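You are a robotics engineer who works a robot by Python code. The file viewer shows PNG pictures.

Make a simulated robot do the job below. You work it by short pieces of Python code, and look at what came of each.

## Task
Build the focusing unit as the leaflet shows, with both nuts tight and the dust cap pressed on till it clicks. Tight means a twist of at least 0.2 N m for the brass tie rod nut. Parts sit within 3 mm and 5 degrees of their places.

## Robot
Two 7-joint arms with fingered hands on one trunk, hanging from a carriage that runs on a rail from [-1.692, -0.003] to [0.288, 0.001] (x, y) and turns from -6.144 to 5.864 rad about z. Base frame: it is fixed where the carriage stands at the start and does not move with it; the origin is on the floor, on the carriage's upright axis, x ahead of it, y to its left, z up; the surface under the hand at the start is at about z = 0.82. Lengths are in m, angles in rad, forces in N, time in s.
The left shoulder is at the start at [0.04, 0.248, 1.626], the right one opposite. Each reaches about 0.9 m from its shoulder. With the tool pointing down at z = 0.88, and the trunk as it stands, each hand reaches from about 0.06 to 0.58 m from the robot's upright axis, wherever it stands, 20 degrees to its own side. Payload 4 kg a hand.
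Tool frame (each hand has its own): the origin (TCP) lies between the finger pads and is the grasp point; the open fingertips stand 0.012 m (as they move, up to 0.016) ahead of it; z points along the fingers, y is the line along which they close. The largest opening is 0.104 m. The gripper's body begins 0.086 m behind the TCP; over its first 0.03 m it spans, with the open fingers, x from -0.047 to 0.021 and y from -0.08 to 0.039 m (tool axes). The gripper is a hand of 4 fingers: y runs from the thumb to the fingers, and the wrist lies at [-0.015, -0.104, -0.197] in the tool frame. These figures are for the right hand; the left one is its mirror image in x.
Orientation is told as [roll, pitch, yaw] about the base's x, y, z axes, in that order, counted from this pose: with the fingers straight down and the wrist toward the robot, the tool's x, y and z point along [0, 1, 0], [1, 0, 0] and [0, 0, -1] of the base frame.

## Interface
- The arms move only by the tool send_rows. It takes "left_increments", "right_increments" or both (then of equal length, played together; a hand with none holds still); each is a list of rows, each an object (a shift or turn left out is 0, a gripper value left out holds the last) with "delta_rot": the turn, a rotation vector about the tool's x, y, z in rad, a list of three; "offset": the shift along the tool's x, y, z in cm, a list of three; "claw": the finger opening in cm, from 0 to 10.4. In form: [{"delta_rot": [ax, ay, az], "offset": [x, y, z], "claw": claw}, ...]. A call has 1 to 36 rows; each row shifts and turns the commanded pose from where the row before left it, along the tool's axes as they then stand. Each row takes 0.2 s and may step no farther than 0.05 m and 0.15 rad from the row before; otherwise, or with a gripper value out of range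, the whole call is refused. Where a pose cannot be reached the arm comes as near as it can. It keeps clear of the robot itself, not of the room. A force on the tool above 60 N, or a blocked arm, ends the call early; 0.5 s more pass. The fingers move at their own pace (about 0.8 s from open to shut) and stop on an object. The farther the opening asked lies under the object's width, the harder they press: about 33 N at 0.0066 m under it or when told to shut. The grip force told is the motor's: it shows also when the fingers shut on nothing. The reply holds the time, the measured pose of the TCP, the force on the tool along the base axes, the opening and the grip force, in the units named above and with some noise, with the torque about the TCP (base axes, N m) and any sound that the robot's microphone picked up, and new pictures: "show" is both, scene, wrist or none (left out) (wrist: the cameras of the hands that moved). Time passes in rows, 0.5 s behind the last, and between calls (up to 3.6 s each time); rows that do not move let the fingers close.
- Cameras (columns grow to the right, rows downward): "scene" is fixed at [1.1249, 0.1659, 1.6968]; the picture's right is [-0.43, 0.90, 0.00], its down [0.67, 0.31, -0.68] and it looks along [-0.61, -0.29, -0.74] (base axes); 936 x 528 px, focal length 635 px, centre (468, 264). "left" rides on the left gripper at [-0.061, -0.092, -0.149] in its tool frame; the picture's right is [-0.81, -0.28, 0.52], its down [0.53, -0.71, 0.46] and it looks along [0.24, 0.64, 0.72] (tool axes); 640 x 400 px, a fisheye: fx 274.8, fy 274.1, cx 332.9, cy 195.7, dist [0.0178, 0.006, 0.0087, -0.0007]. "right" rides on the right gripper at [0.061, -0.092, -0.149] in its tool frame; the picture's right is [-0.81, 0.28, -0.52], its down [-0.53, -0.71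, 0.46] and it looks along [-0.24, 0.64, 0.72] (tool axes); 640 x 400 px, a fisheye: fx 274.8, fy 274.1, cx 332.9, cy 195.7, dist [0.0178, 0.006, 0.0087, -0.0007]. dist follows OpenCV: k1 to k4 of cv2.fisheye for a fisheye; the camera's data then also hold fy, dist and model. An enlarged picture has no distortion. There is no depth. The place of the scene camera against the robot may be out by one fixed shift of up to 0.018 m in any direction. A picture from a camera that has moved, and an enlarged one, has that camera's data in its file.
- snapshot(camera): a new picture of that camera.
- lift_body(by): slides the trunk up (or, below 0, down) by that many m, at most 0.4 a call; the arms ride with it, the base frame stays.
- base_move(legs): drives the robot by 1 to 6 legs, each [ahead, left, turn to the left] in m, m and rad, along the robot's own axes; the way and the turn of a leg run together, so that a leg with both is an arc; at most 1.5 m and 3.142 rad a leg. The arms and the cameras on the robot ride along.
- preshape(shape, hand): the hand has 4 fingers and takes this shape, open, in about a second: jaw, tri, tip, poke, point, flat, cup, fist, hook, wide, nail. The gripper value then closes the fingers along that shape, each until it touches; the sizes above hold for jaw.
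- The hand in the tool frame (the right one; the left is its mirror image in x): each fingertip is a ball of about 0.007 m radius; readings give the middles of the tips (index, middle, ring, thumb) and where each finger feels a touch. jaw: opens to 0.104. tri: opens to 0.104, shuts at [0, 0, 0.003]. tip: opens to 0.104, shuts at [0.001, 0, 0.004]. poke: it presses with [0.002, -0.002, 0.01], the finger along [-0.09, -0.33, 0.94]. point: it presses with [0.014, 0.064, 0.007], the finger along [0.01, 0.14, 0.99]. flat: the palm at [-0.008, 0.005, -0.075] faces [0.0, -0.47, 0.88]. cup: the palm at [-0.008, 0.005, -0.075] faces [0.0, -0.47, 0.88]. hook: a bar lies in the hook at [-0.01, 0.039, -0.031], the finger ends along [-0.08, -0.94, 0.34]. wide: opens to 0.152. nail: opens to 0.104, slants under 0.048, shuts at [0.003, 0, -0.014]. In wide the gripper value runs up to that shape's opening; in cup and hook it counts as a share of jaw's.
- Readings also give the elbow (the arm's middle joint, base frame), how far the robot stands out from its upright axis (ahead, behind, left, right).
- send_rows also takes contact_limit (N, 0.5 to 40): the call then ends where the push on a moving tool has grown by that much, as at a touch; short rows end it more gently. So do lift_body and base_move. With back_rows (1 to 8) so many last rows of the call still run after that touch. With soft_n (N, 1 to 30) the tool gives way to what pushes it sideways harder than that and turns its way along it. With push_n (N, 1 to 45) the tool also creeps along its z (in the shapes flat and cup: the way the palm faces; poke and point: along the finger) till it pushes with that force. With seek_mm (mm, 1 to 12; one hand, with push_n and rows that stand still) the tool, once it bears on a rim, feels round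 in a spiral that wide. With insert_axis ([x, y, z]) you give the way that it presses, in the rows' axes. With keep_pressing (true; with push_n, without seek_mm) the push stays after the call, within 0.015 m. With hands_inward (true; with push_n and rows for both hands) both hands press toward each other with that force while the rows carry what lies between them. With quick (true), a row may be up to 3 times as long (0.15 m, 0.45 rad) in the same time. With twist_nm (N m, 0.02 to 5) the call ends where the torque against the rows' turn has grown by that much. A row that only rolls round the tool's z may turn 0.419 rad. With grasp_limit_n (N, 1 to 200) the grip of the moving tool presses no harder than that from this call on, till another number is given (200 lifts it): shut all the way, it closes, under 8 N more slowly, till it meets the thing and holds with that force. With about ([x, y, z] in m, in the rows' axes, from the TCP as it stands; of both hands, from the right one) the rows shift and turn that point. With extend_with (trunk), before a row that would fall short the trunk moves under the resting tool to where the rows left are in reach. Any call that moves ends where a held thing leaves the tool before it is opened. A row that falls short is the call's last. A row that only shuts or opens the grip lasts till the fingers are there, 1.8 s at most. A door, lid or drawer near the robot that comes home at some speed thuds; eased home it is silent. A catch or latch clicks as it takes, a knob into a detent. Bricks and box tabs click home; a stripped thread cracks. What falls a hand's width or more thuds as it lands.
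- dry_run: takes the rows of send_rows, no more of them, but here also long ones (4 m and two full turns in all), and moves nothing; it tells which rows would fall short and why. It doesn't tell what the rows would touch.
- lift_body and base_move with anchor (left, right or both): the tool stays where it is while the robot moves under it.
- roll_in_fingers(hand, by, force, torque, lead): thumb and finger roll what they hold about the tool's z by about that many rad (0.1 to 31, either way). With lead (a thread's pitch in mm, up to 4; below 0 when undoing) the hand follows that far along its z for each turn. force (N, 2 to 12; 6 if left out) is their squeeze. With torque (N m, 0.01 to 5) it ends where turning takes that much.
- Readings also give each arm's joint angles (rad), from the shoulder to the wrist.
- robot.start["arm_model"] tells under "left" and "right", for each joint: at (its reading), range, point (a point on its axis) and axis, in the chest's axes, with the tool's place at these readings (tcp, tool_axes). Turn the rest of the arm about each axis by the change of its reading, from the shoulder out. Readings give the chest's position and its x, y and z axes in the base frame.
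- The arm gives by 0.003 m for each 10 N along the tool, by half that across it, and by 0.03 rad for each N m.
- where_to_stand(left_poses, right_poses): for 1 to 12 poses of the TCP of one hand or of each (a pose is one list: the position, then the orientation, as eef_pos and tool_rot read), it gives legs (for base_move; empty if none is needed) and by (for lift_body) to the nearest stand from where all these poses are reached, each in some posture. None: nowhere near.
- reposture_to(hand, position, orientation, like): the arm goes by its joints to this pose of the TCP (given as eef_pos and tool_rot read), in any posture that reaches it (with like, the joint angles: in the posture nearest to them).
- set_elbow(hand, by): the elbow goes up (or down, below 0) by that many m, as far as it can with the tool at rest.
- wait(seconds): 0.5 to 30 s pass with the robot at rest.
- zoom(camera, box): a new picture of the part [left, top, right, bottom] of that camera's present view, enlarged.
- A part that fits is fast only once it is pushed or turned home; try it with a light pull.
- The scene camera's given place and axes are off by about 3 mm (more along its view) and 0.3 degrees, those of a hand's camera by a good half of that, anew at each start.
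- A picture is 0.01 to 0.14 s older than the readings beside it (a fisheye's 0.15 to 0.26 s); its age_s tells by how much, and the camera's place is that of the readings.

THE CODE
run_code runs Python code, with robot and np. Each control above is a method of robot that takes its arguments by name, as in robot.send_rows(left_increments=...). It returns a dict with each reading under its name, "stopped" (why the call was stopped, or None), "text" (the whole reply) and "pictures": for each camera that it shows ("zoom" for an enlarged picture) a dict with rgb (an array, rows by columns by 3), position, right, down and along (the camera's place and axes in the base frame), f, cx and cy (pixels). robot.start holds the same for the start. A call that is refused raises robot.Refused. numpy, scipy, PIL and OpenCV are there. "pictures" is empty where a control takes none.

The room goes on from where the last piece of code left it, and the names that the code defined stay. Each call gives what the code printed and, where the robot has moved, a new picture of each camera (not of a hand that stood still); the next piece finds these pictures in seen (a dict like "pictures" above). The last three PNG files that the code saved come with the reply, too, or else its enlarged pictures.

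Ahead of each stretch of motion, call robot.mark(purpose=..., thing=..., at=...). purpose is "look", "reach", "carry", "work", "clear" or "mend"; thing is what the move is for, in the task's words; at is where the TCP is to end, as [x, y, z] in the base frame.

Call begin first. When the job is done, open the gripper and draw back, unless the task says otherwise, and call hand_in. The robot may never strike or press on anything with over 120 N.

Request:
begin()

```text
The code runs in /workdir/runs/start0.
time_s: 0.0
left_eef_pos: [0.4603, 0.003, 1.1787]
left_tool_rot: [-0.001, 0.001, 0.0]
left_force: [0.6, 0.2, 0.3]
left_torque: [0.0, 0.0, 0.02]
left_width: 0.1035
left_gripper_force: 0.1
left_shape: jaw
left_fingertips: [[-0.0055, 0.057, 0.0032], [0.0104, 0.0589, 0.0039], [0.0284, 0.0598, 0.0001], [0.0, -0.0591, 0.0022]]
left_joint angles: [0.26, 0.209, -0.883, 1.82, -0.171, -1.419, 0.916]
left_elbow: [0.1423, 0.2936, 1.321]
right_eef_pos: [0.4062, -0.3593, 1.1875]
right_tool_rot: [0.0, 0.001, 0.0]
right_force: [-0.1, -0.2, 0.1]
right_torque: [0.03, 0.01, 0.02]
right_width: 0.1035
right_gripper_force: 0.0
right_shape: jaw
right_fingertips: [[0.0062, 0.0571, 0.0028], [-0.0115, 0.0587, 0.0048], [-0.0282, 0.0584, 0.0002], [0.0002, -0.059, 0.0024]]
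right_joint angles: [-0.428, 0.527, 0.155, 2.145, 0.438, -1.077, 0.183]
right_elbow: [-0.0477, -0.4142, 1.3598]
trunk travel left (down, up): [-0.748, 0.015]
robot x, y, heading: [-0.0009, 0.0024, -0.003]
stands out: [0.536, 0.109, 0.362, 0.487]
chest position: [-0.0002, 0.0011, 1.6259]
chest axes: [[1.0, 0.0, 0.0], [0.0, 1.0, 0.0], [0.0, 0.0, 1.0]]
at 0 s; pictures: scene, right, left
```

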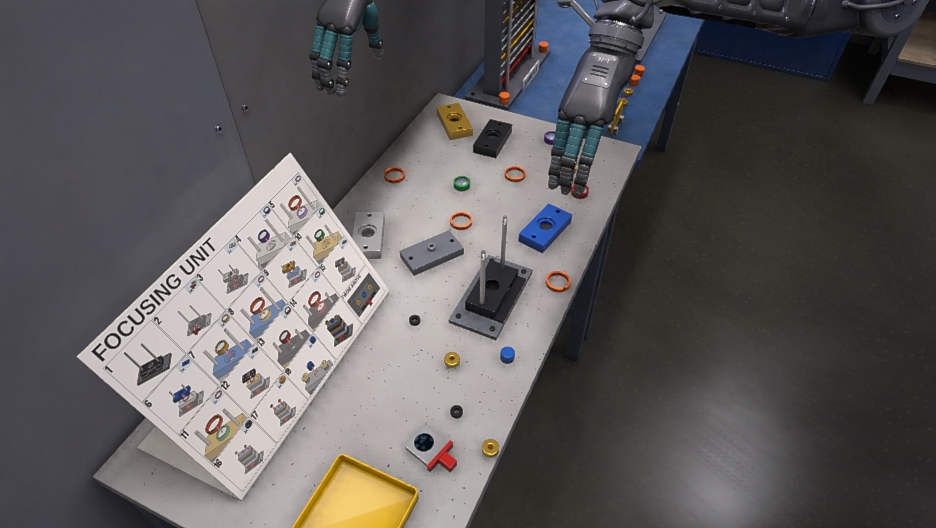

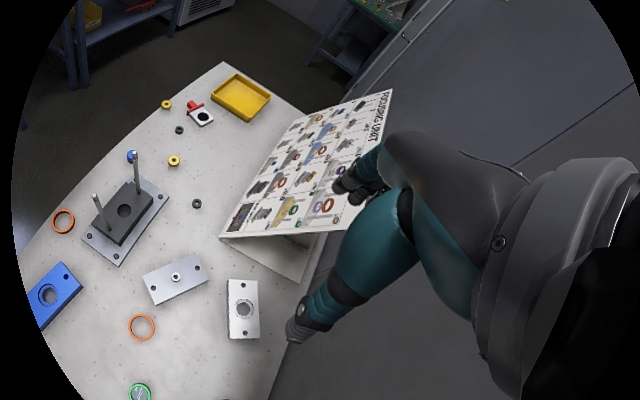

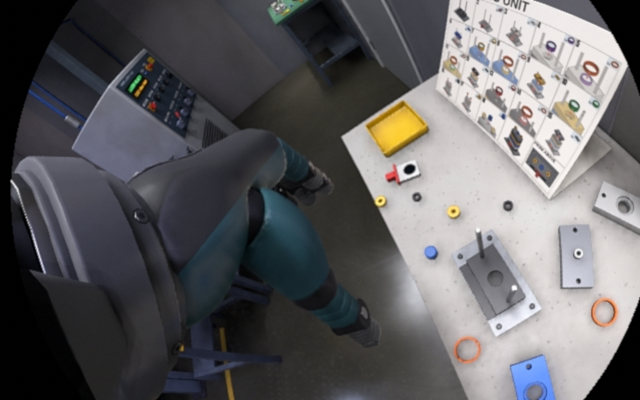

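```python
from PIL import Image
import cv2
print(robot.start.keys())
print(robot.start['arm_model'])
def save(p,name):
    Image.fromarray(p['rgb']).save(name)
r=robot.zoom(camera='scene',box=[70,140,400,510])
z=r['pictures']['zoom']; print({k:v for k,v in z.items() if k!='rgb'}, z['rgb'].shape)
save(z,'z1.png')
print(r['text'])
```

```text
dict_keys(['stopped', 'text', 'time_s', 'left_eef_pos', 'left_tool_rot', 'left_force', 'left_torque', 'left_width', 'left_gripper_force', 'left_shape', 'left_fingertips', 'left_joint angles', 'left_elbow', 'right_eef_pos', 'right_tool_rot', 'right_force', 'right_torque', 'right_width', 'right_gripper_force', 'right_shape', 'right_fingertips', 'right_joint angles', 'right_elbow', 'trunk travel left (down, up)', 'robot x, y, heading', 'stands out', 'chest position', 'chest axes', 'pictures', 'arm_model'])
{'left': {'at': [0.26023, 0.21031, -0.88383, 1.82073, -0.17087, -1.4186, 0.91665], 'range': [[-1.15192, 2.96706], [-0.40143, 2.56563], [-2.56563, 2.56563], [0.03491, 2.51327], [-2.86234, 2.86234], [-2.00713, 2.00713], [-3.00197, 3.00197]], 'point': [[0.04, 0.1765, 0.0], [0.04, 0.2483, 0.0], [0.0645, 0.2686, -0.092], [0.1418, 0.2927, -0.3064], [0.2186, 0.205, -0.3074], [0.3552, 0.0175, -0.2498], [0.3883, 0.0175, -0.2938]], 'axis': [[0.0, -1.0, 0.0], [0.9663, 0.0, 0.2573], [-0.2517, -0.2087, 0.945], [-0.7131, -0.6202, -0.3269], [-0.5717, 0.7843, -0.2409], [-0.6338, -0.6086, -0.4775], [-0.6017, 0.0, 0.7987]], 'slides': [False, False, False, False, False, False, False], 'tcp': [0.4597, 0.0025, -0.4471], 'tool_axes': [[-0.0001, 1.0, -0.0001], [1.0, 0.0001, -0.0001], [-0.0001, -0.0001, -1.0]]}, 'right': {'at': [-0.42691, 0.52622, 0.15533, 2.14466, 0.4372, -1.07774, 0.18291], 'range': [[-1.15192, 2.96706], [-0.40143, 2.56563], [-2.56563, 2.56563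], [0.03491, 2.51327], [-2.86234, 2.86234], [-2.00713, 2.00713], [-3.00197, 3.00197]], 'point': [[0.04, -0.1765, 0.0], [0.04, -0.2483, 0.0], [0.0052, -0.2972, -0.0766], [-0.0475, -0.4154, -0.2658], [0.0687, -0.4126, -0.2757], [0.3021, -0.3742, -0.2414], [0.3352, -0.3742, -0.2854]], 'axis': [[0.0, -1.0, 0.0], [-0.9103, 0.0, 0.414], [-0.358, -0.5023, -0.7871], [0.0646, -0.8543, 0.5158], [0.9766, 0.1603, 0.1432], [0.1453, -0.9833, 0.1096], [0.6018, -0.0001, -0.7986]], 'slides': [False, False, False, False, False, False, False], 'tcp': [0.4065, -0.3593, -0.4387], 'tool_axes': [[0.0, 1.0, -0.0001], [1.0, 0.0, 0.0], [0.0, -0.0001, -1.0]]}}
{'position': array([1.1249, 0.1659, 1.6968]), 'right': array([-0.4276,  0.904 ,  0.    ]), 'down': array([ 0.6654,  0.3148, -0.6769]), 'along': array([-0.6119, -0.2895, -0.7361]), 'f': 905.7, 'cx': 667.8, 'cy': 177.0, 'age_s': 0.101} (528, 936, 3)
1.43 times; it has an f, cx and cy of its own
at 0 s; pictures: z1.png
```

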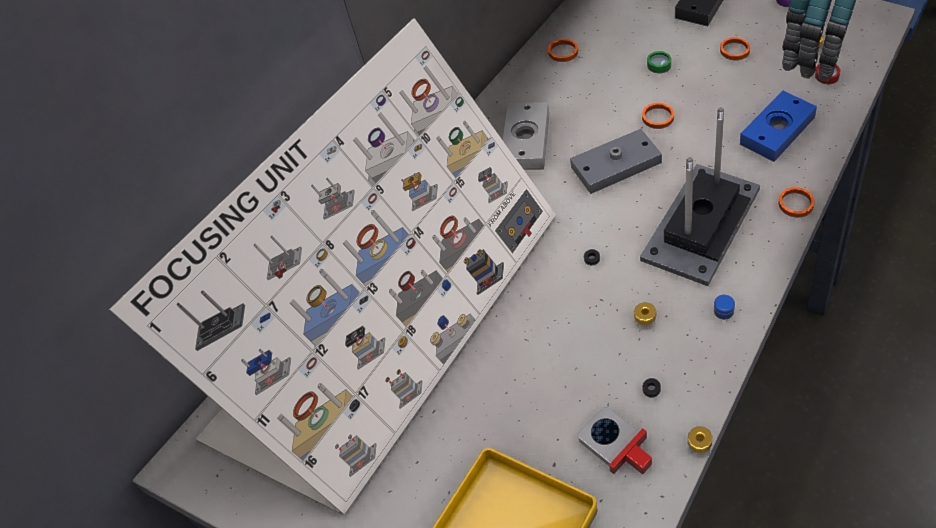

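```python
def zoom(cam,box):
    return robot.zoom(camera=cam,box=[float(b) for b in box])['pictures']['zoom']
S=robot.start['pictures']['scene']
print({k:v for k,v in S.items() if k!='rgb'})
def mosaic(x0,y0,x1,y1,s=6):
    W=int((x1-x0)*s);H=int((y1-y0)*s)
    out=np.zeros((H,W,3),np.uint8)
    w=936/s;h=528/s
    y=y0
    while y<y1:
        x=x0
        while x<x1:
            xx=min(x,936-w);yy=min(y,528-h)
            z=zoom('scene',[xx,yy,xx+w,yy+h])
            k=z['f']/S['f']
            # zoom px = k*(u-cx0)+cx
            ox=(S['cx']-z['cx']/k-x0)*s; oy=(S['cy']-z['cy']/k-y0)*s
            M=np.array([[s/k,0,ox],[0,s/k,oy]])
            cv2.warpAffine(z['rgb'],M,(W,H),dst=out,borderMode=cv2.BORDER_TRANSPARENT,flags=cv2.INTER_LINEAR)
            x+=w-4
        y+=h-4
    return out
mo=mosaic(70,145,395,505)
src=(np.array([[78,356],[291,153],[389,292],[242,499]])-[70,145])*6
Wd,Hd=2400,1800
Hm=cv2.getPerspectiveTransform(src.astype(np.float32),np.float32([[0,0],[Wd,0],[Wd,Hd],[0,Hd]]))
leaf=cv2.warpPerspective(mo,Hm,(Wd,Hd),flags=cv2.INTER_CUBIC)
Image.fromarray(leaf).save('leaf.png')
```

```text
{'position': array([1.1249, 0.1659, 1.6968]), 'right': array([-0.4276,  0.904 ,  0.    ]), 'down': array([ 0.6654,  0.3148, -0.6769]), 'along': array([-0.6119, -0.2895, -0.7361]), 'f': 634.7, 'cx': 468.0, 'cy': 264.0, 'age_s': 0.101}
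at 0 s; pictures: none, as the robot has not moved
```

View /workdir/runs/start0/leaf.png

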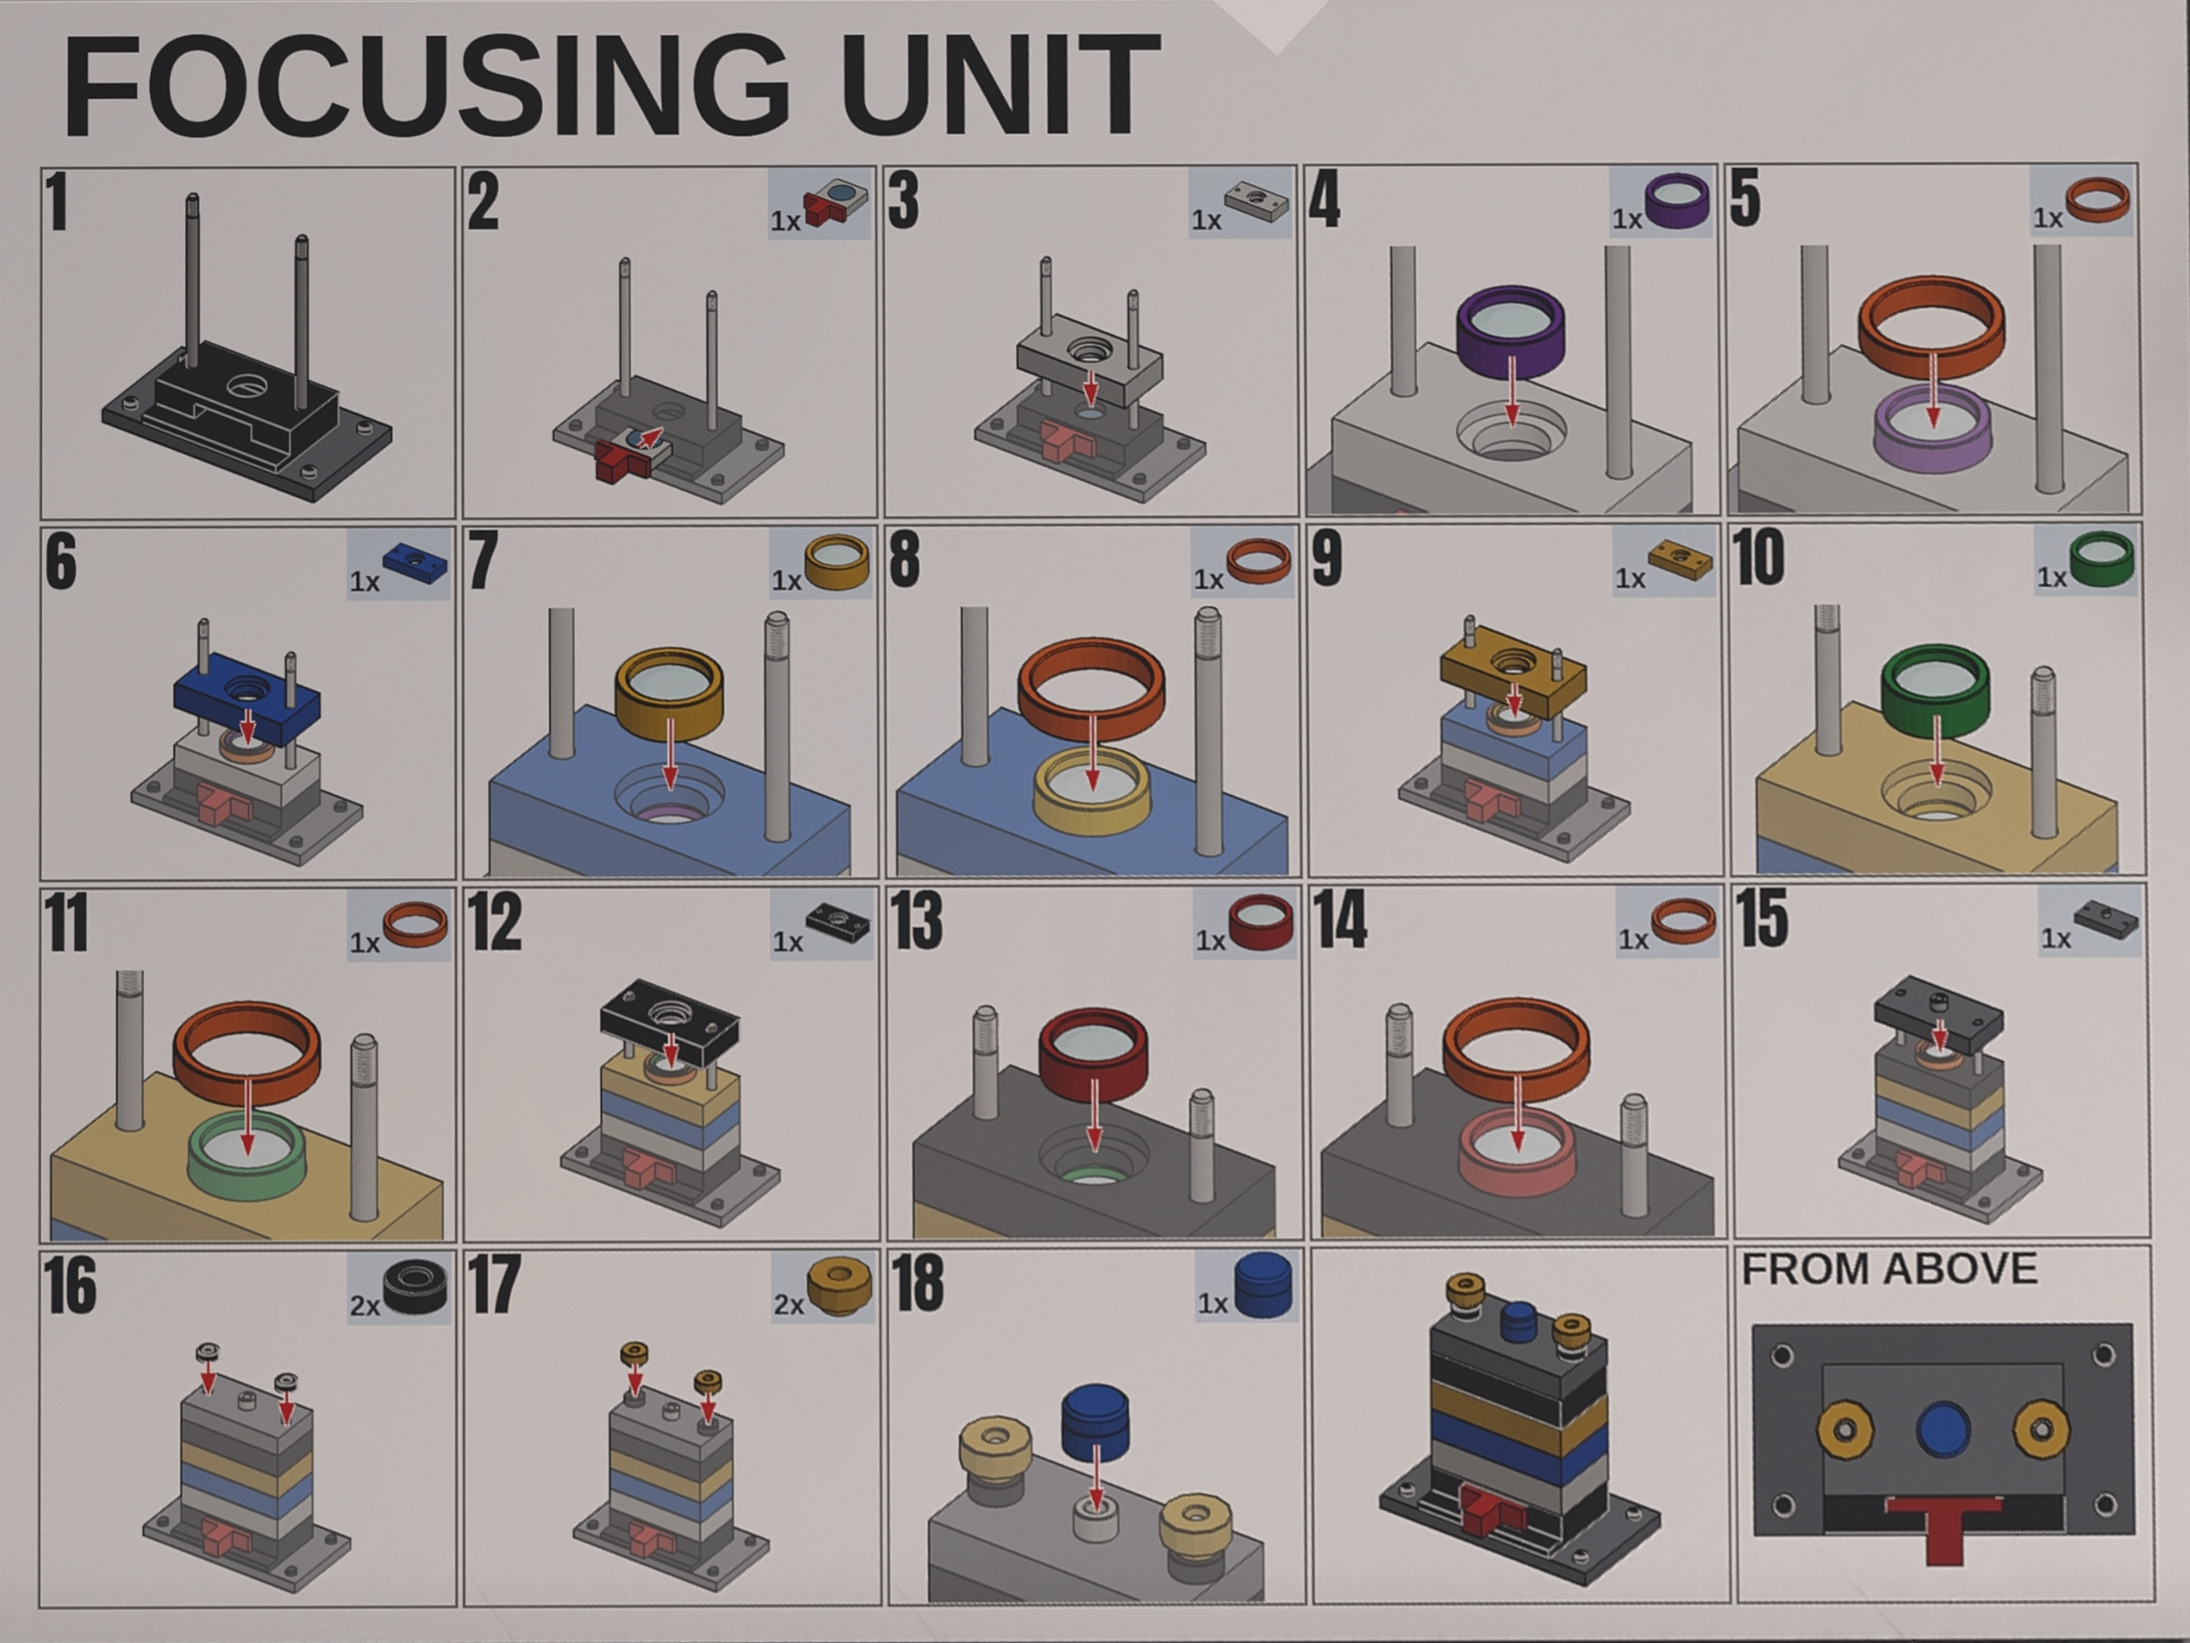

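```python
mo2=mosaic(330,80,660,500)
Image.fromarray(mo2[:1260]).save('m1.png')
Image.fromarray(mo2[1000:]).save('m2.png')
print(mo2.shape)
```

```text
(2520, 1980, 3)
at 0 s; pictures: m1.png, m2.png
```

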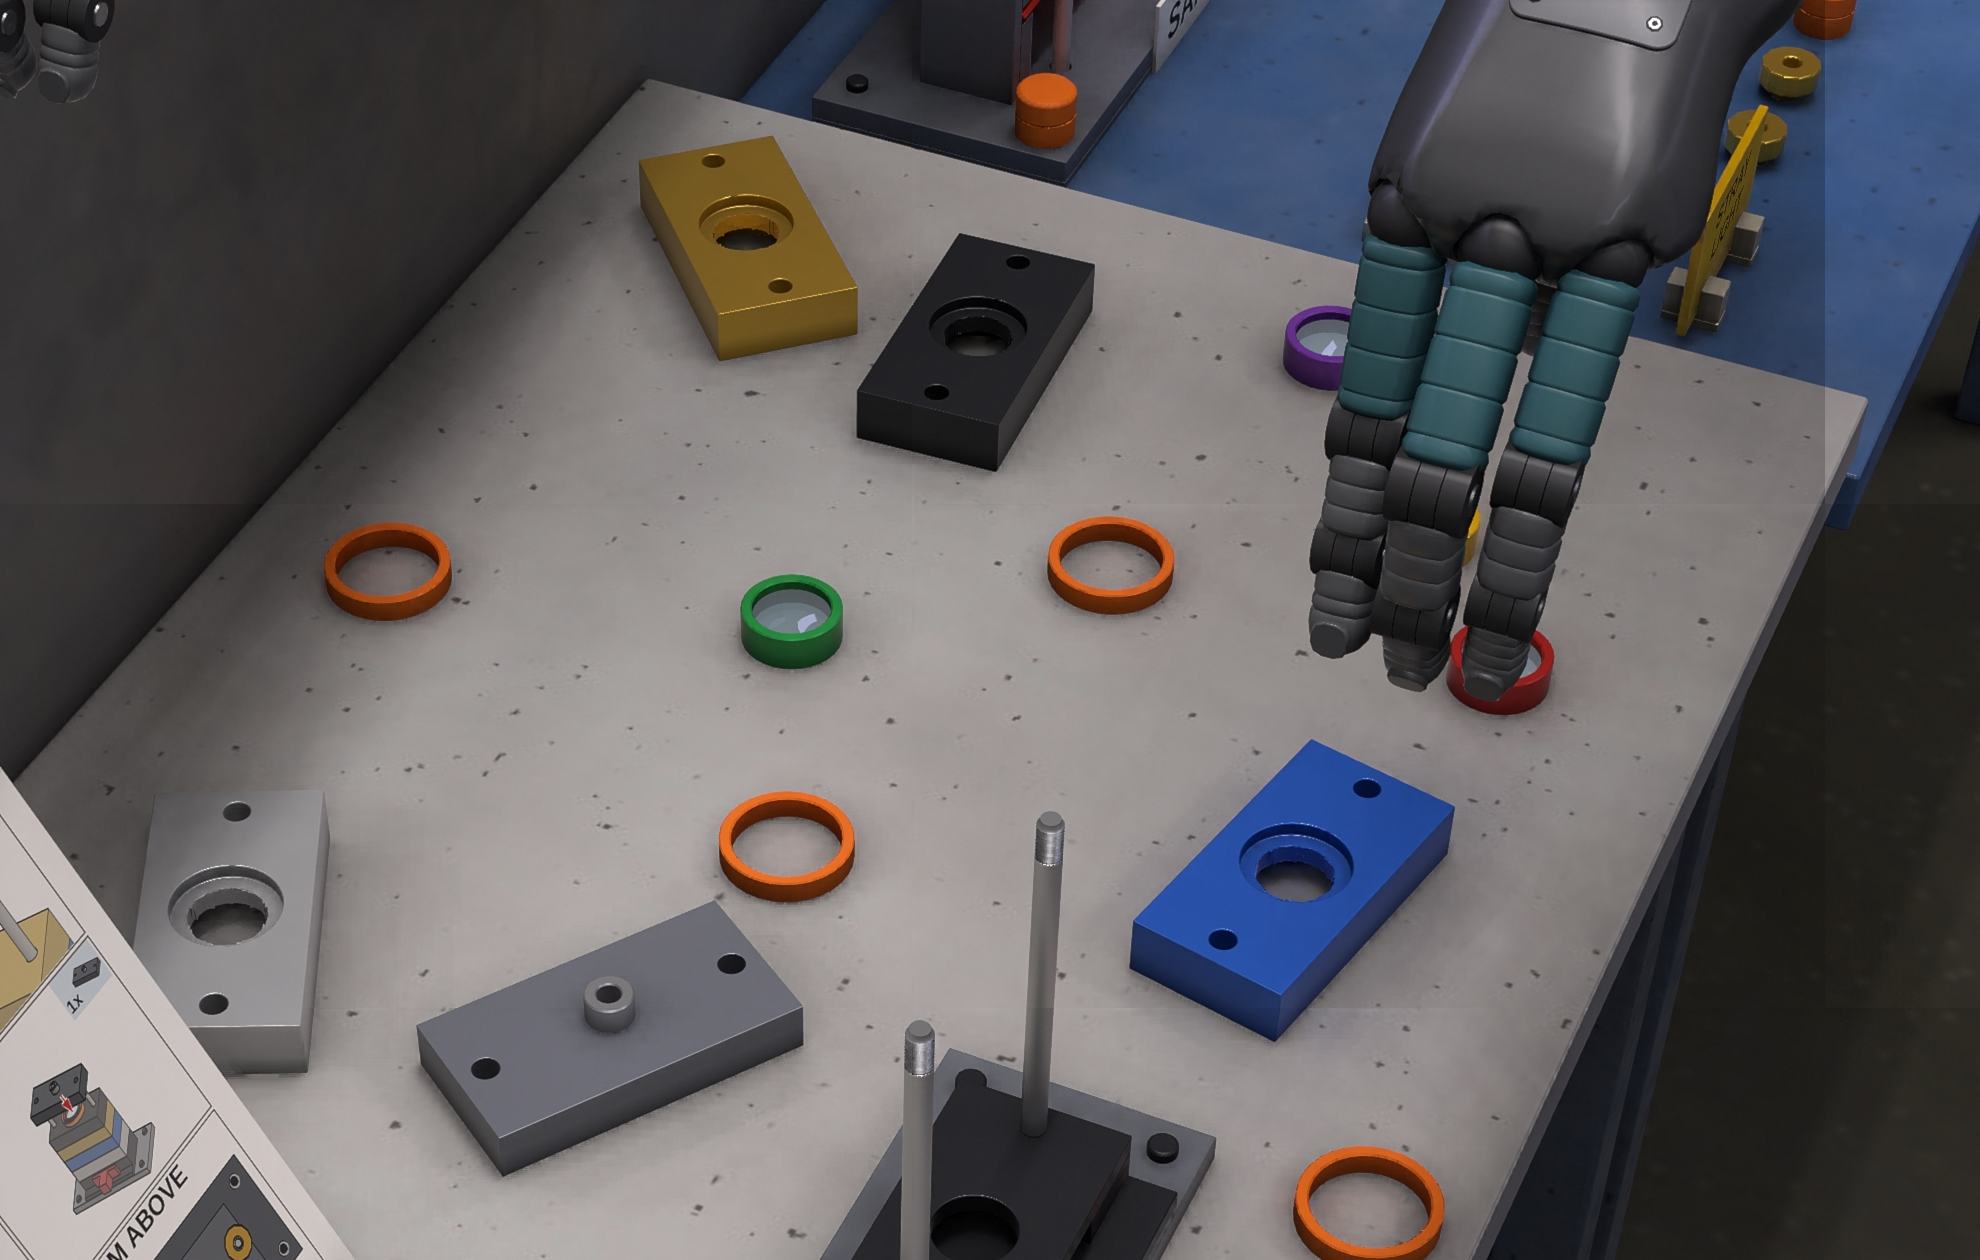

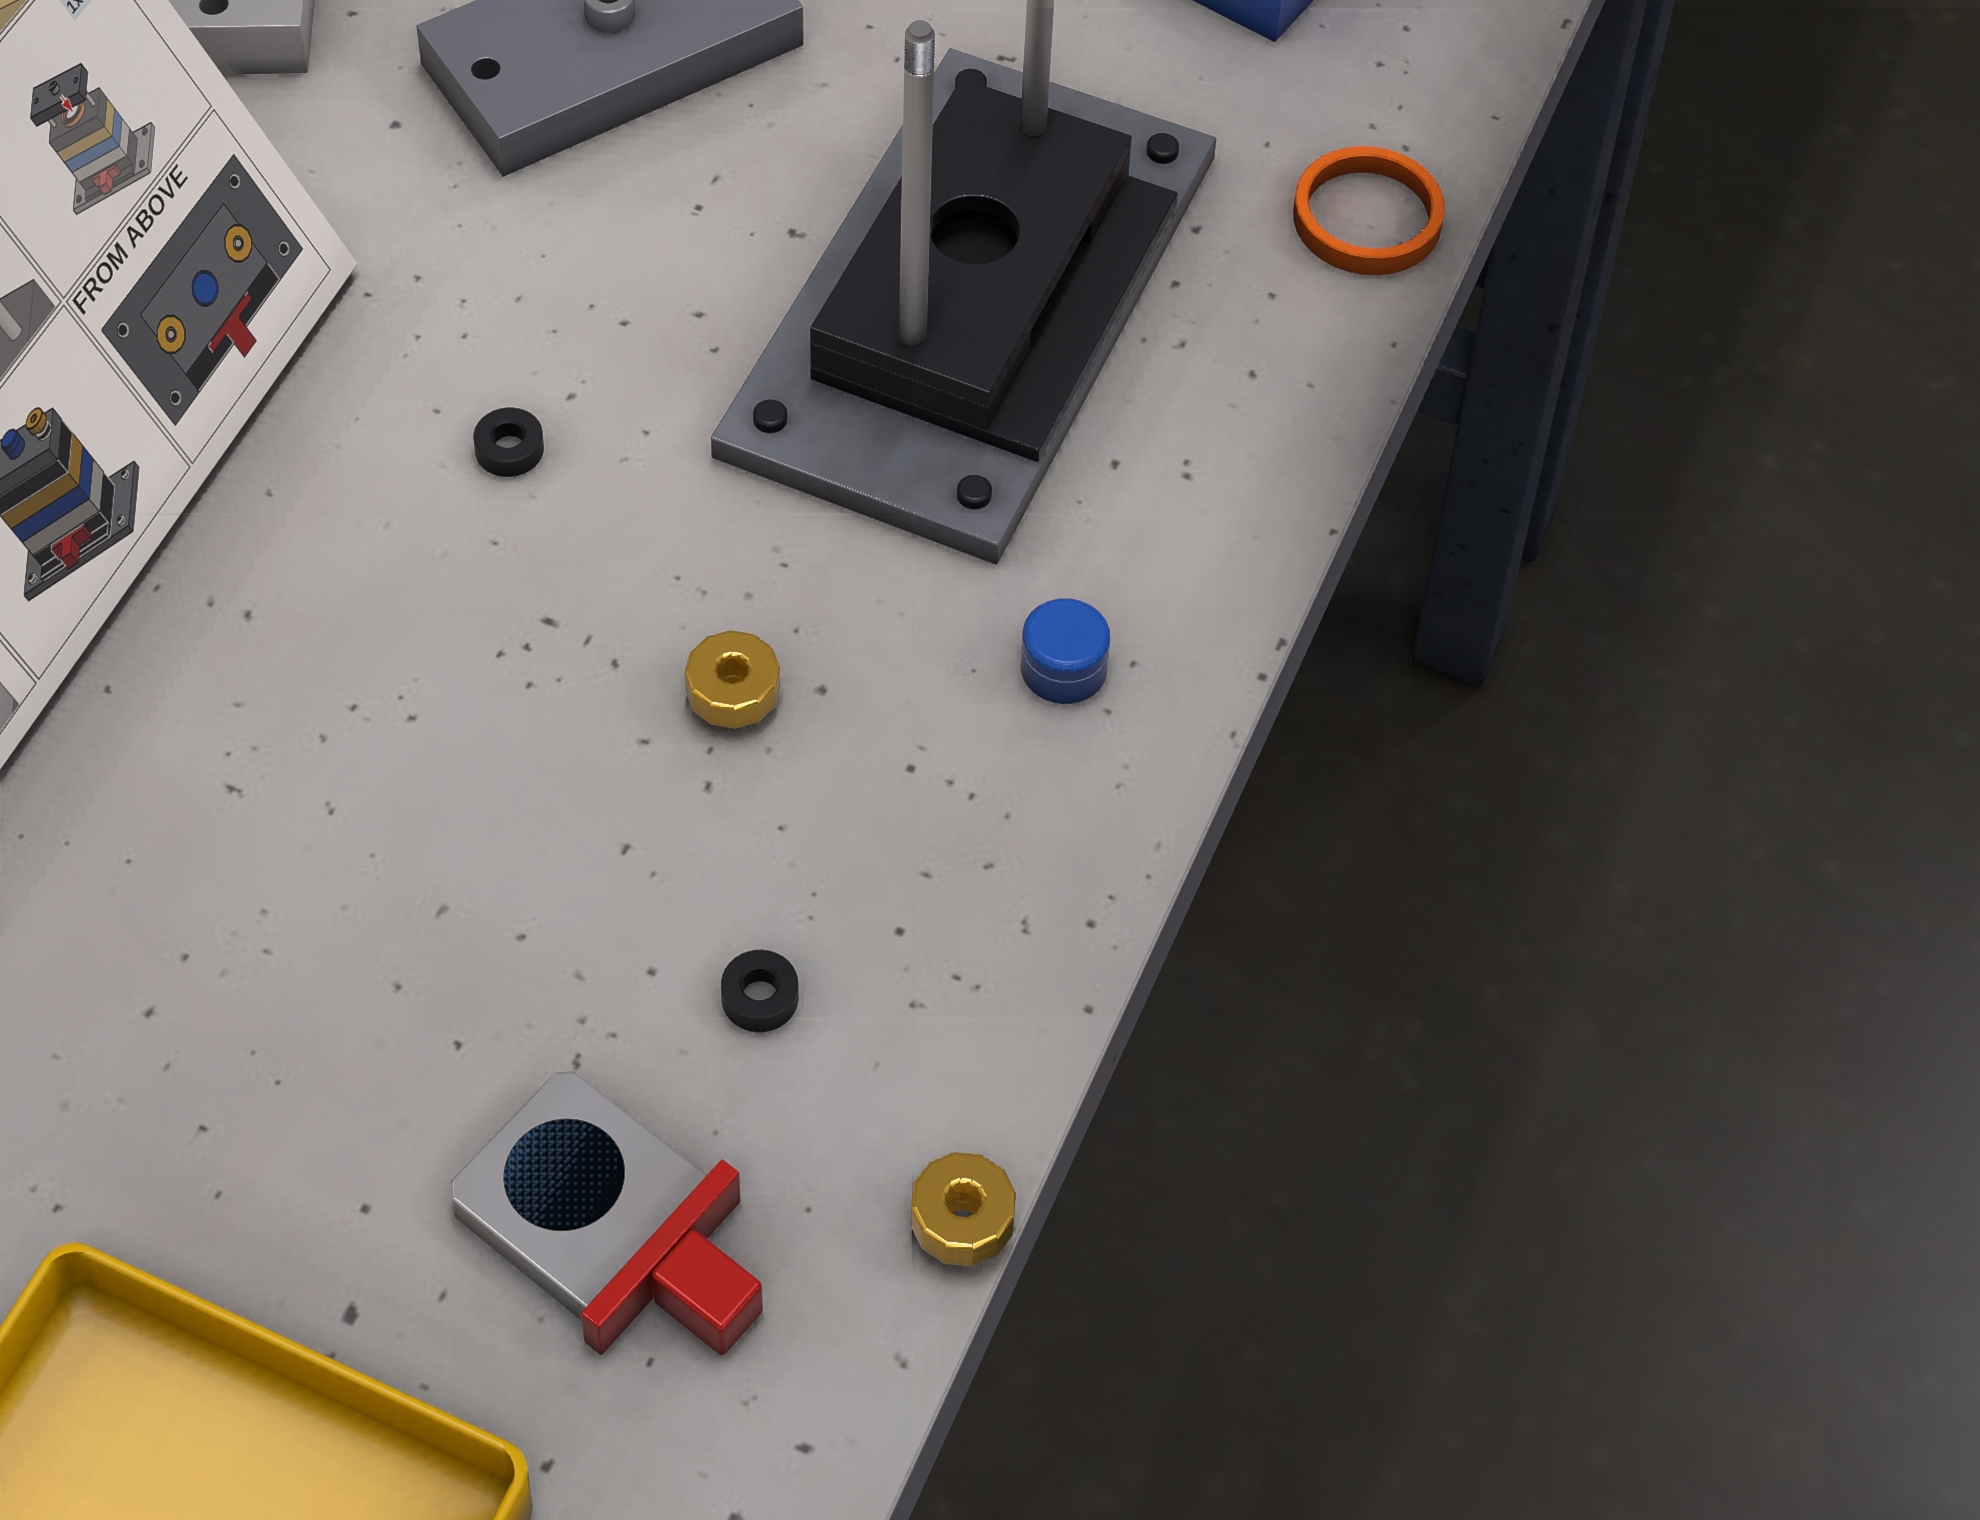

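View /workdir/runs/start0/m1.png

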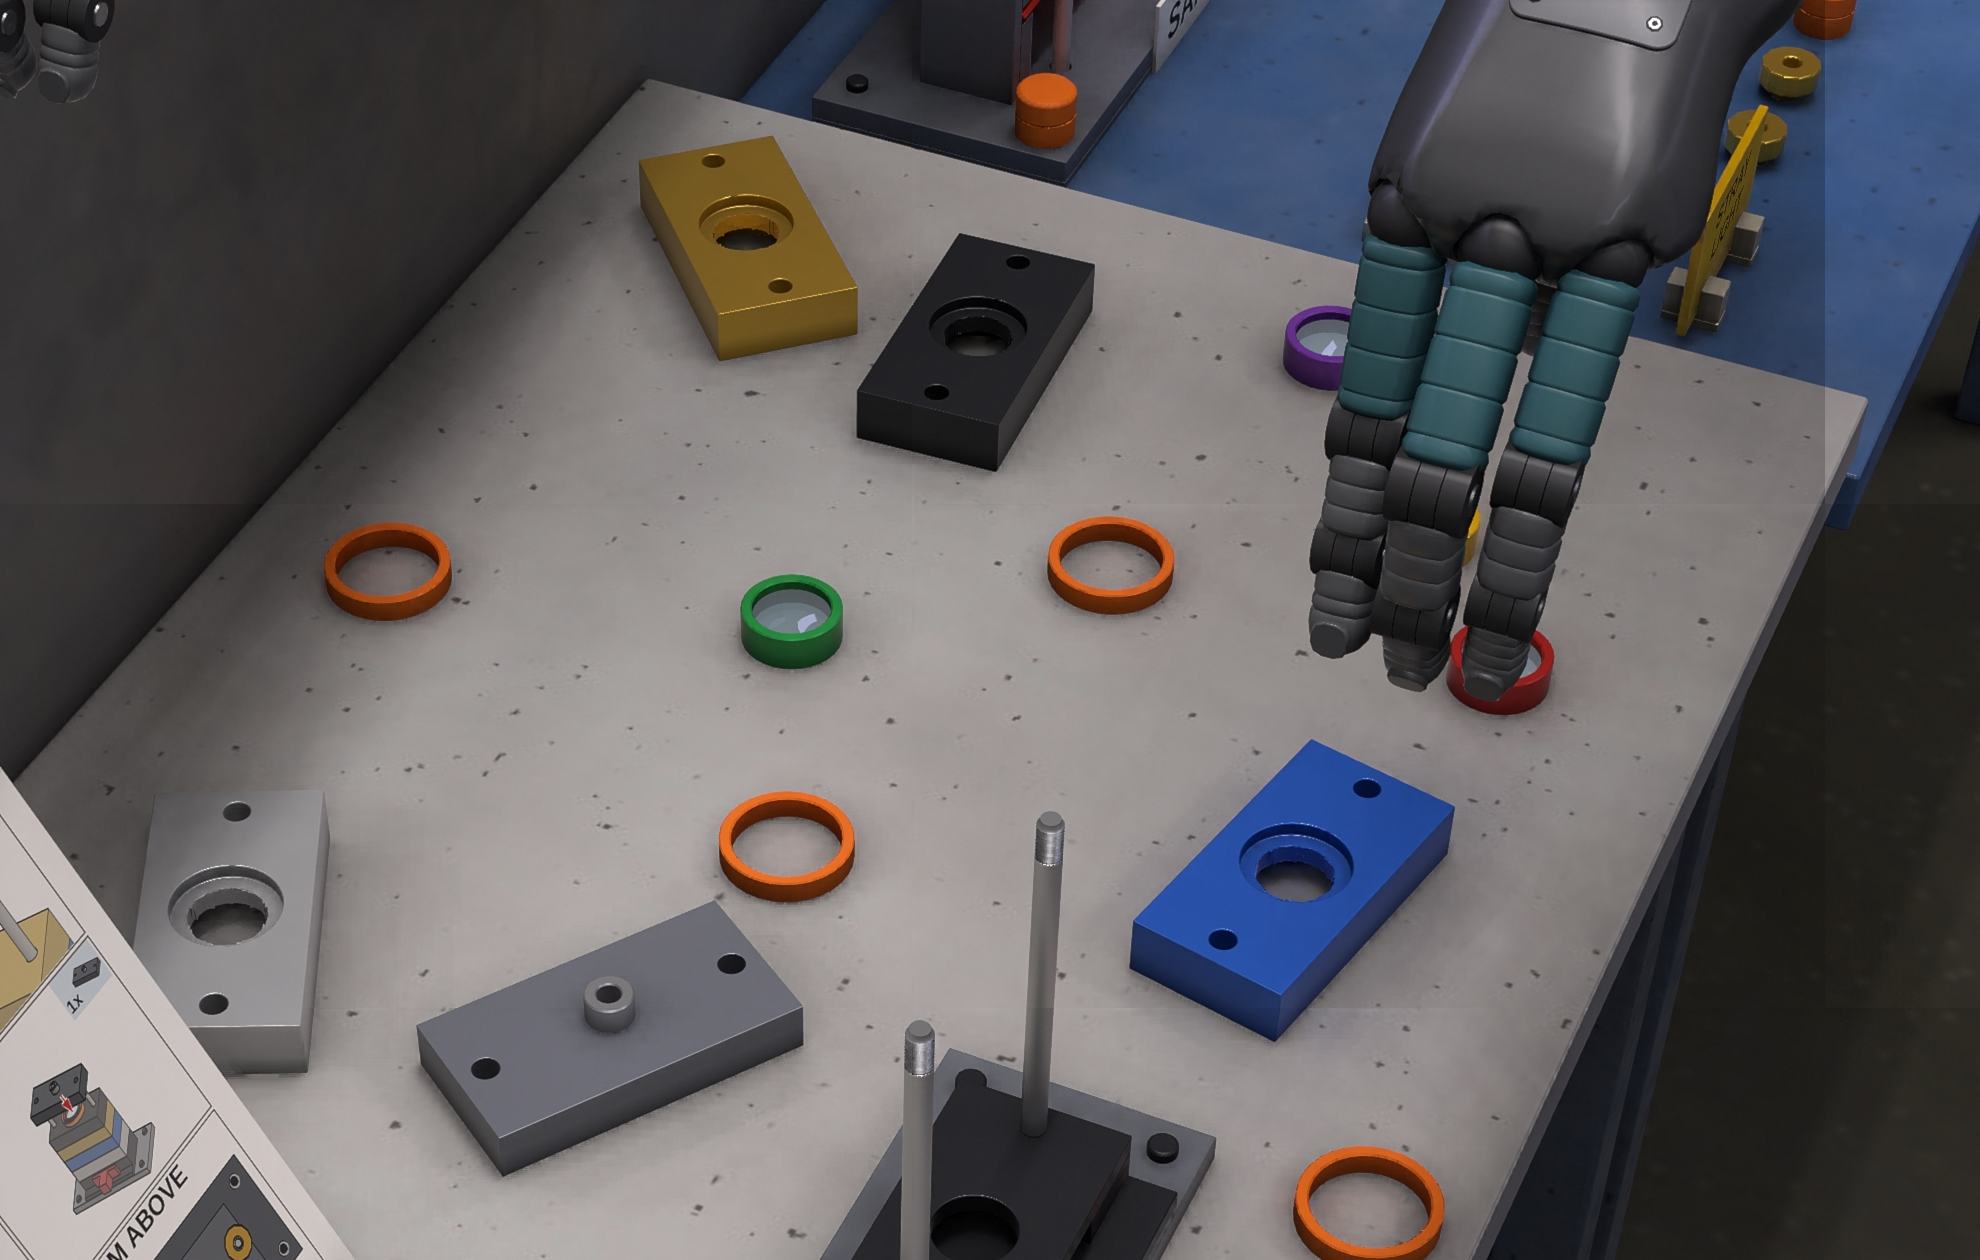

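View /workdir/runs/start0/m2.png

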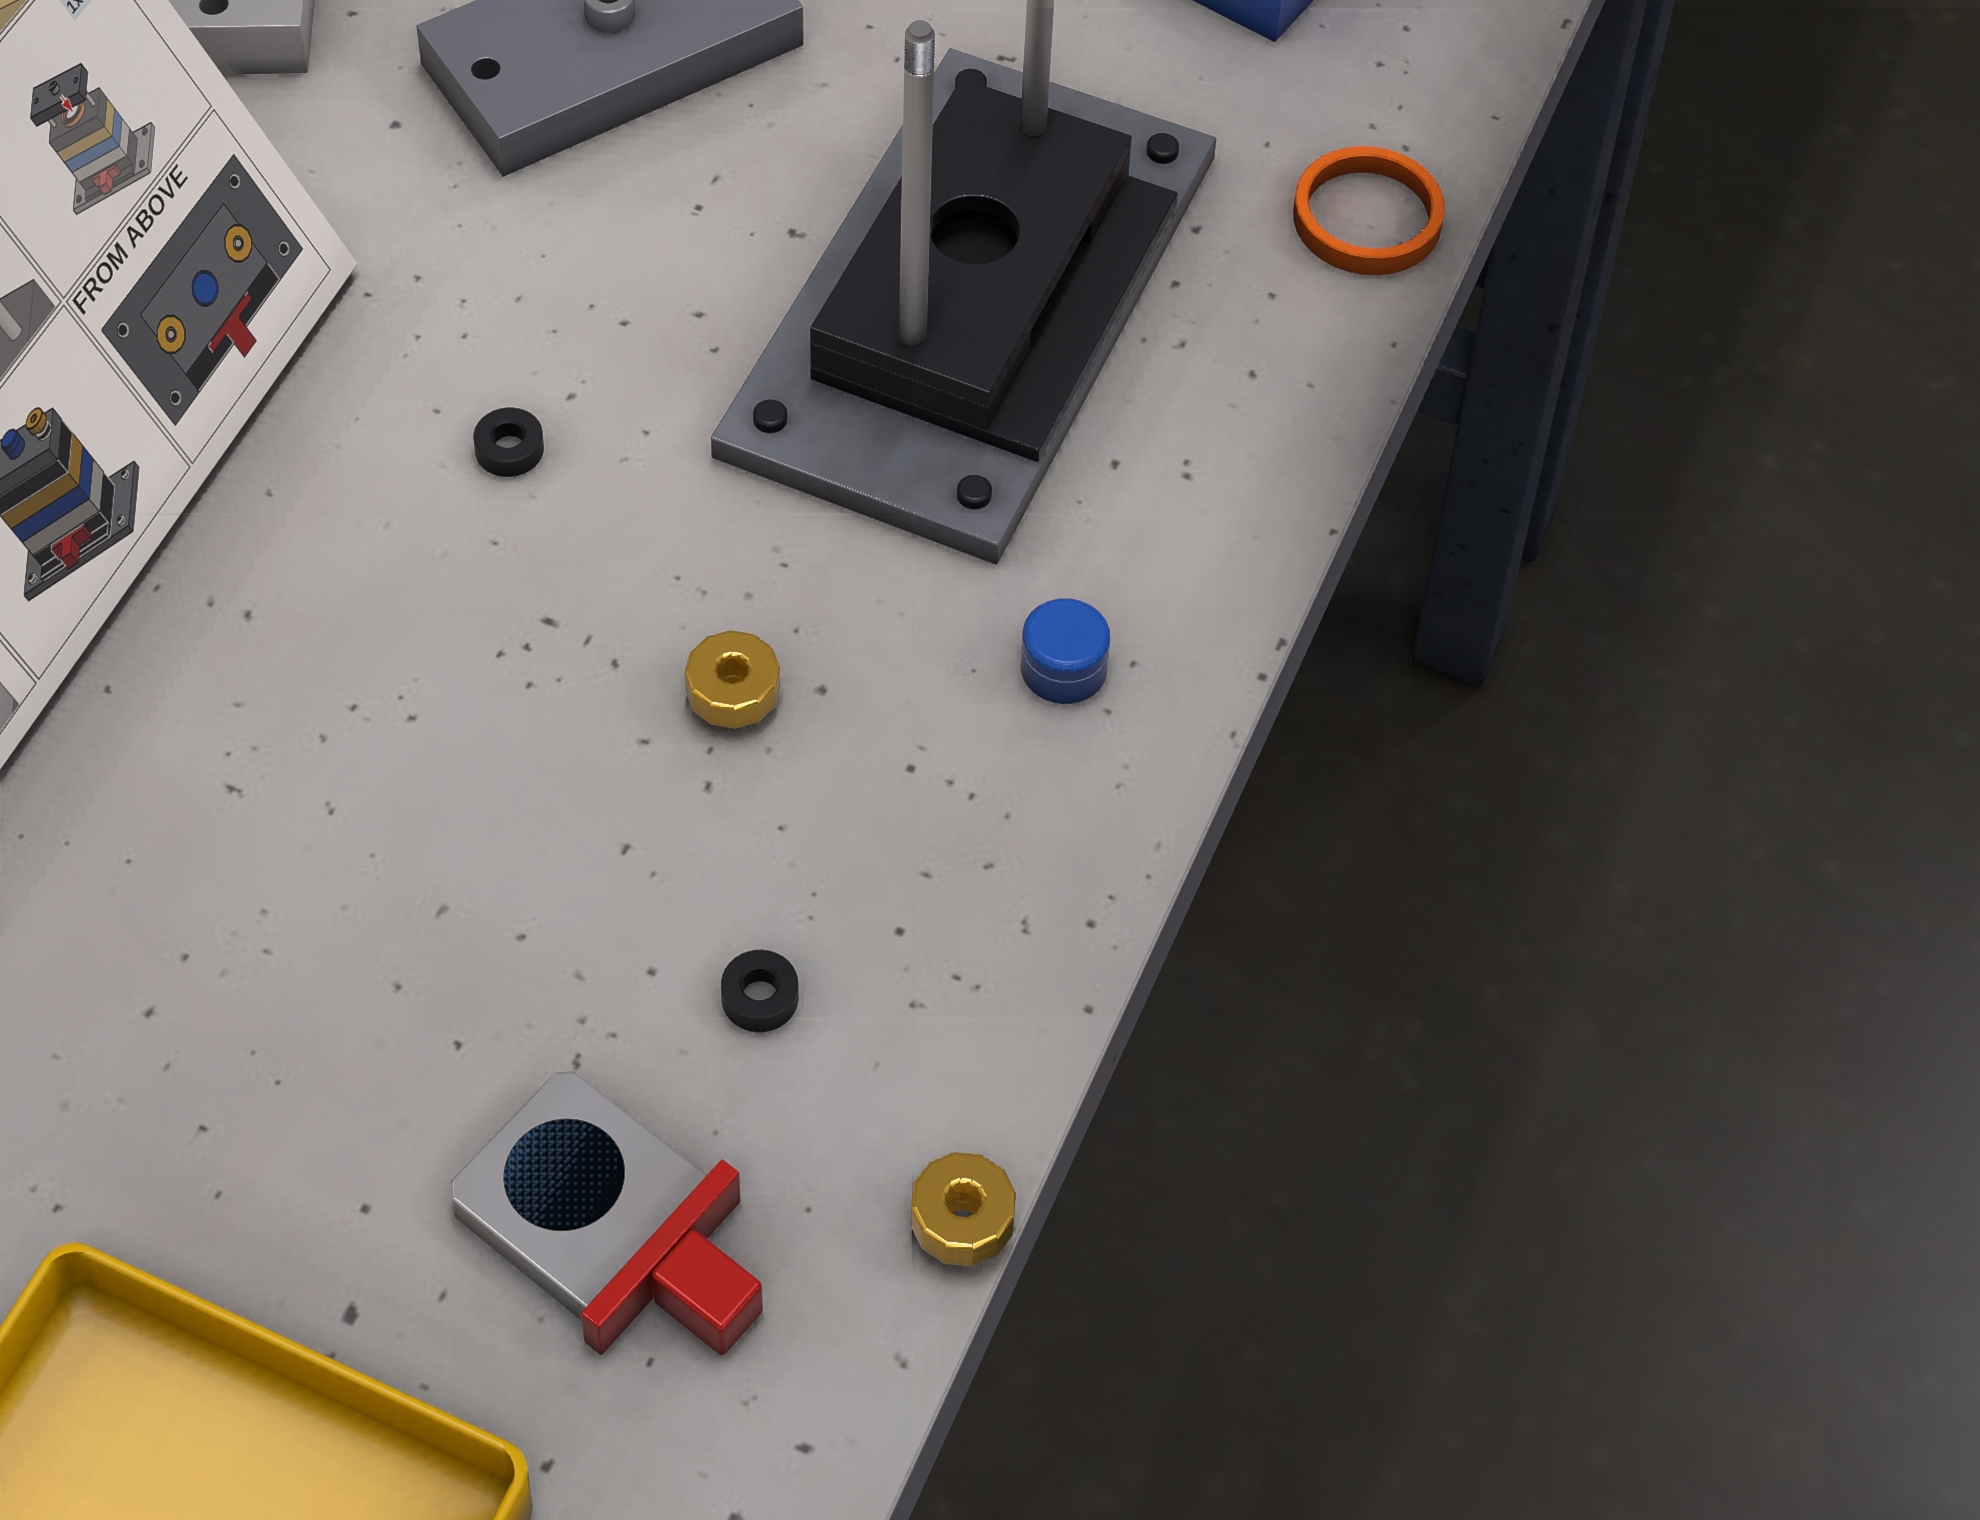

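```python
from scipy.spatial.transform import Rotation as Rot
from scipy.optimize import least_squares
np.set_printoptions(precision=4,suppress=True,linewidth=160)
def camR(p):
    R=np.array([p['right'],p['down'],p['along']],float).T
    U,_,Vt=np.linalg.svd(R); return U@Vt
def ray(p,u,v):
    if 'dist' in p and p.get('model','')!='' and p['dist'] is not None:
        K=np.array([[p['f'],0,p['cx']],[0,p.get('fy',p['f']),p['cy']],[0,0,1]])
        q=cv2.fisheye.undistortPoints(np.array([[[u,v]]],float),K,np.array(p['dist'],float))[0,0]
        d=np.array([q[0],q[1],1])
    else:
        d=np.array([(u-p['cx'])/p['f'],(v-p['cy'])/p['f'],1])
    d=camR(p)@d
    return np.array(p['position'],float),d/np.linalg.norm(d)
def onz(p,u,v,z):
    o,d=ray(p,u,v); return o+d*(z-o[2])/d[2]
def proj(p,X):
    X=np.atleast_2d(X); c=(X-p['position'])@camR(p)
    if 'dist' in p and p['dist'] is not None:
        r=np.hypot(c[:,0],c[:,1]); th=np.arctan2(r,c[:,2]); k=p['dist']
        td=th*(1+k[0]*th**2+k[1]*th**4+k[2]*th**6+k[3]*th**8)
        return np.c_[p['f']*td*c[:,0]/r+p['cx'],p.get('fy',p['f'])*td*c[:,1]/r+p['cy']]
    return np.c_[p['f']*c[:,0]/c[:,2]+p['cx'],p['f']*c[:,1]/c[:,2]+p['cy']]
def tri(rays):
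    A=np.zeros((3,3));b=np.zeros(3)
    for o,d in rays:
        M=np.eye(3)-np.outer(d,d);A+=M;b+=M@o
    X=np.linalg.solve(A,b)
    return X,[np.linalg.norm(np.cross(X-o,d)) for o,d in rays]
def info(p): return {k:v for k,v in p.items() if k!='rgb'}
print(info(robot.start['pictures']['left']));print(info(robot.start['pictures']['right']))
zl0=zoom('left',[410,205,610,345]); zr0=zoom('right',[40,135,240,285])
print(info(zl0),zl0['rgb'].shape);print(info(zr0))
save(zl0,'a.png');save(zr0,'b.png')
M2=dict(S); M2['f']=S['f']*6; M2['cx']=(468-330)*6; M2['cy']=(264-80)*6; M2['rgb']=mo2
for n,(u,v) in dict(base=(975,1230),slide=(600,2220),yel=(745,225),grey=(225,900),blue=(1296,865),purple=(1330,340),tab1=(648,80),tab2=(1866,400),tab3=(890,2520),leafc=(356,1265)).items():
    print(n,onz(M2,u,v,0.82))
```

```text
{'position': array([ 0.3684, -0.0595,  1.3294]), 'right': array([-0.2756, -0.8102, -0.5173]), 'down': array([-0.7125,  0.5334, -0.4559]), 'along': array([ 0.6454,  0.2429, -0.7243]), 'f': 274.8, 'cx': 332.9, 'cy': 195.7, 'fy': 274.1, 'dist': array([ 0.0178,  0.006 ,  0.0087, -0.0007]), 'model': 'fisheye', 'age_s': 0.203}
{'position': array([ 0.316 , -0.298 ,  1.3367]), 'right': array([ 0.2735, -0.811 ,  0.5172]), 'down': array([-0.7136, -0.5317, -0.4563]), 'along': array([ 0.6451, -0.2442, -0.7241]), 'f': 274.8, 'cx': 332.9, 'cy': 195.7, 'fy': 274.1, 'dist': array([ 0.0178,  0.006 ,  0.0087, -0.0007]), 'model': 'fisheye', 'age_s': 0.236}
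{'position': array([ 0.3684, -0.0595,  1.3294]), 'right': array([-0.2756, -0.8102, -0.5173]), 'down': array([-0.7125,  0.5334, -0.4559]), 'along': array([ 0.6454,  0.2429, -0.7243]), 'f': 447.0, 'cx': -128.8, 'cy': 104.4, 'age_s': 0.203} (640, 640, 3)
{'position': array([ 0.316 , -0.298 ,  1.3367]), 'right': array([ 0.2735, -0.811 ,  0.5172]), 'down': array([-0.7136, -0.5317, -0.4563]), 'along': array([ 0.6451, -0.2442, -0.7241]), 'f': 456.3, 'cx': 800.0, 'cy': 278.3, 'age_s': 0.236}
base [ 0.4239 -0.1163  0.82  ]
slide [ 0.7578 -0.0699  0.82  ]
yel [-0.0185 -0.4115  0.82  ]
grey [ 0.3985 -0.3972  0.82  ]
blue [ 0.2322 -0.0846  0.82  ]
purple [-0.0462 -0.1751  0.82  ]
tab1 [-0.0945 -0.4937  0.82  ]
tab2 [-0.097   0.0206  0.82  ]
tab3 [0.7952 0.0259 0.82  ]
leafc [ 0.5163 -0.2792  0.82  ]
at 0 s; pictures: a.png, b.png
```

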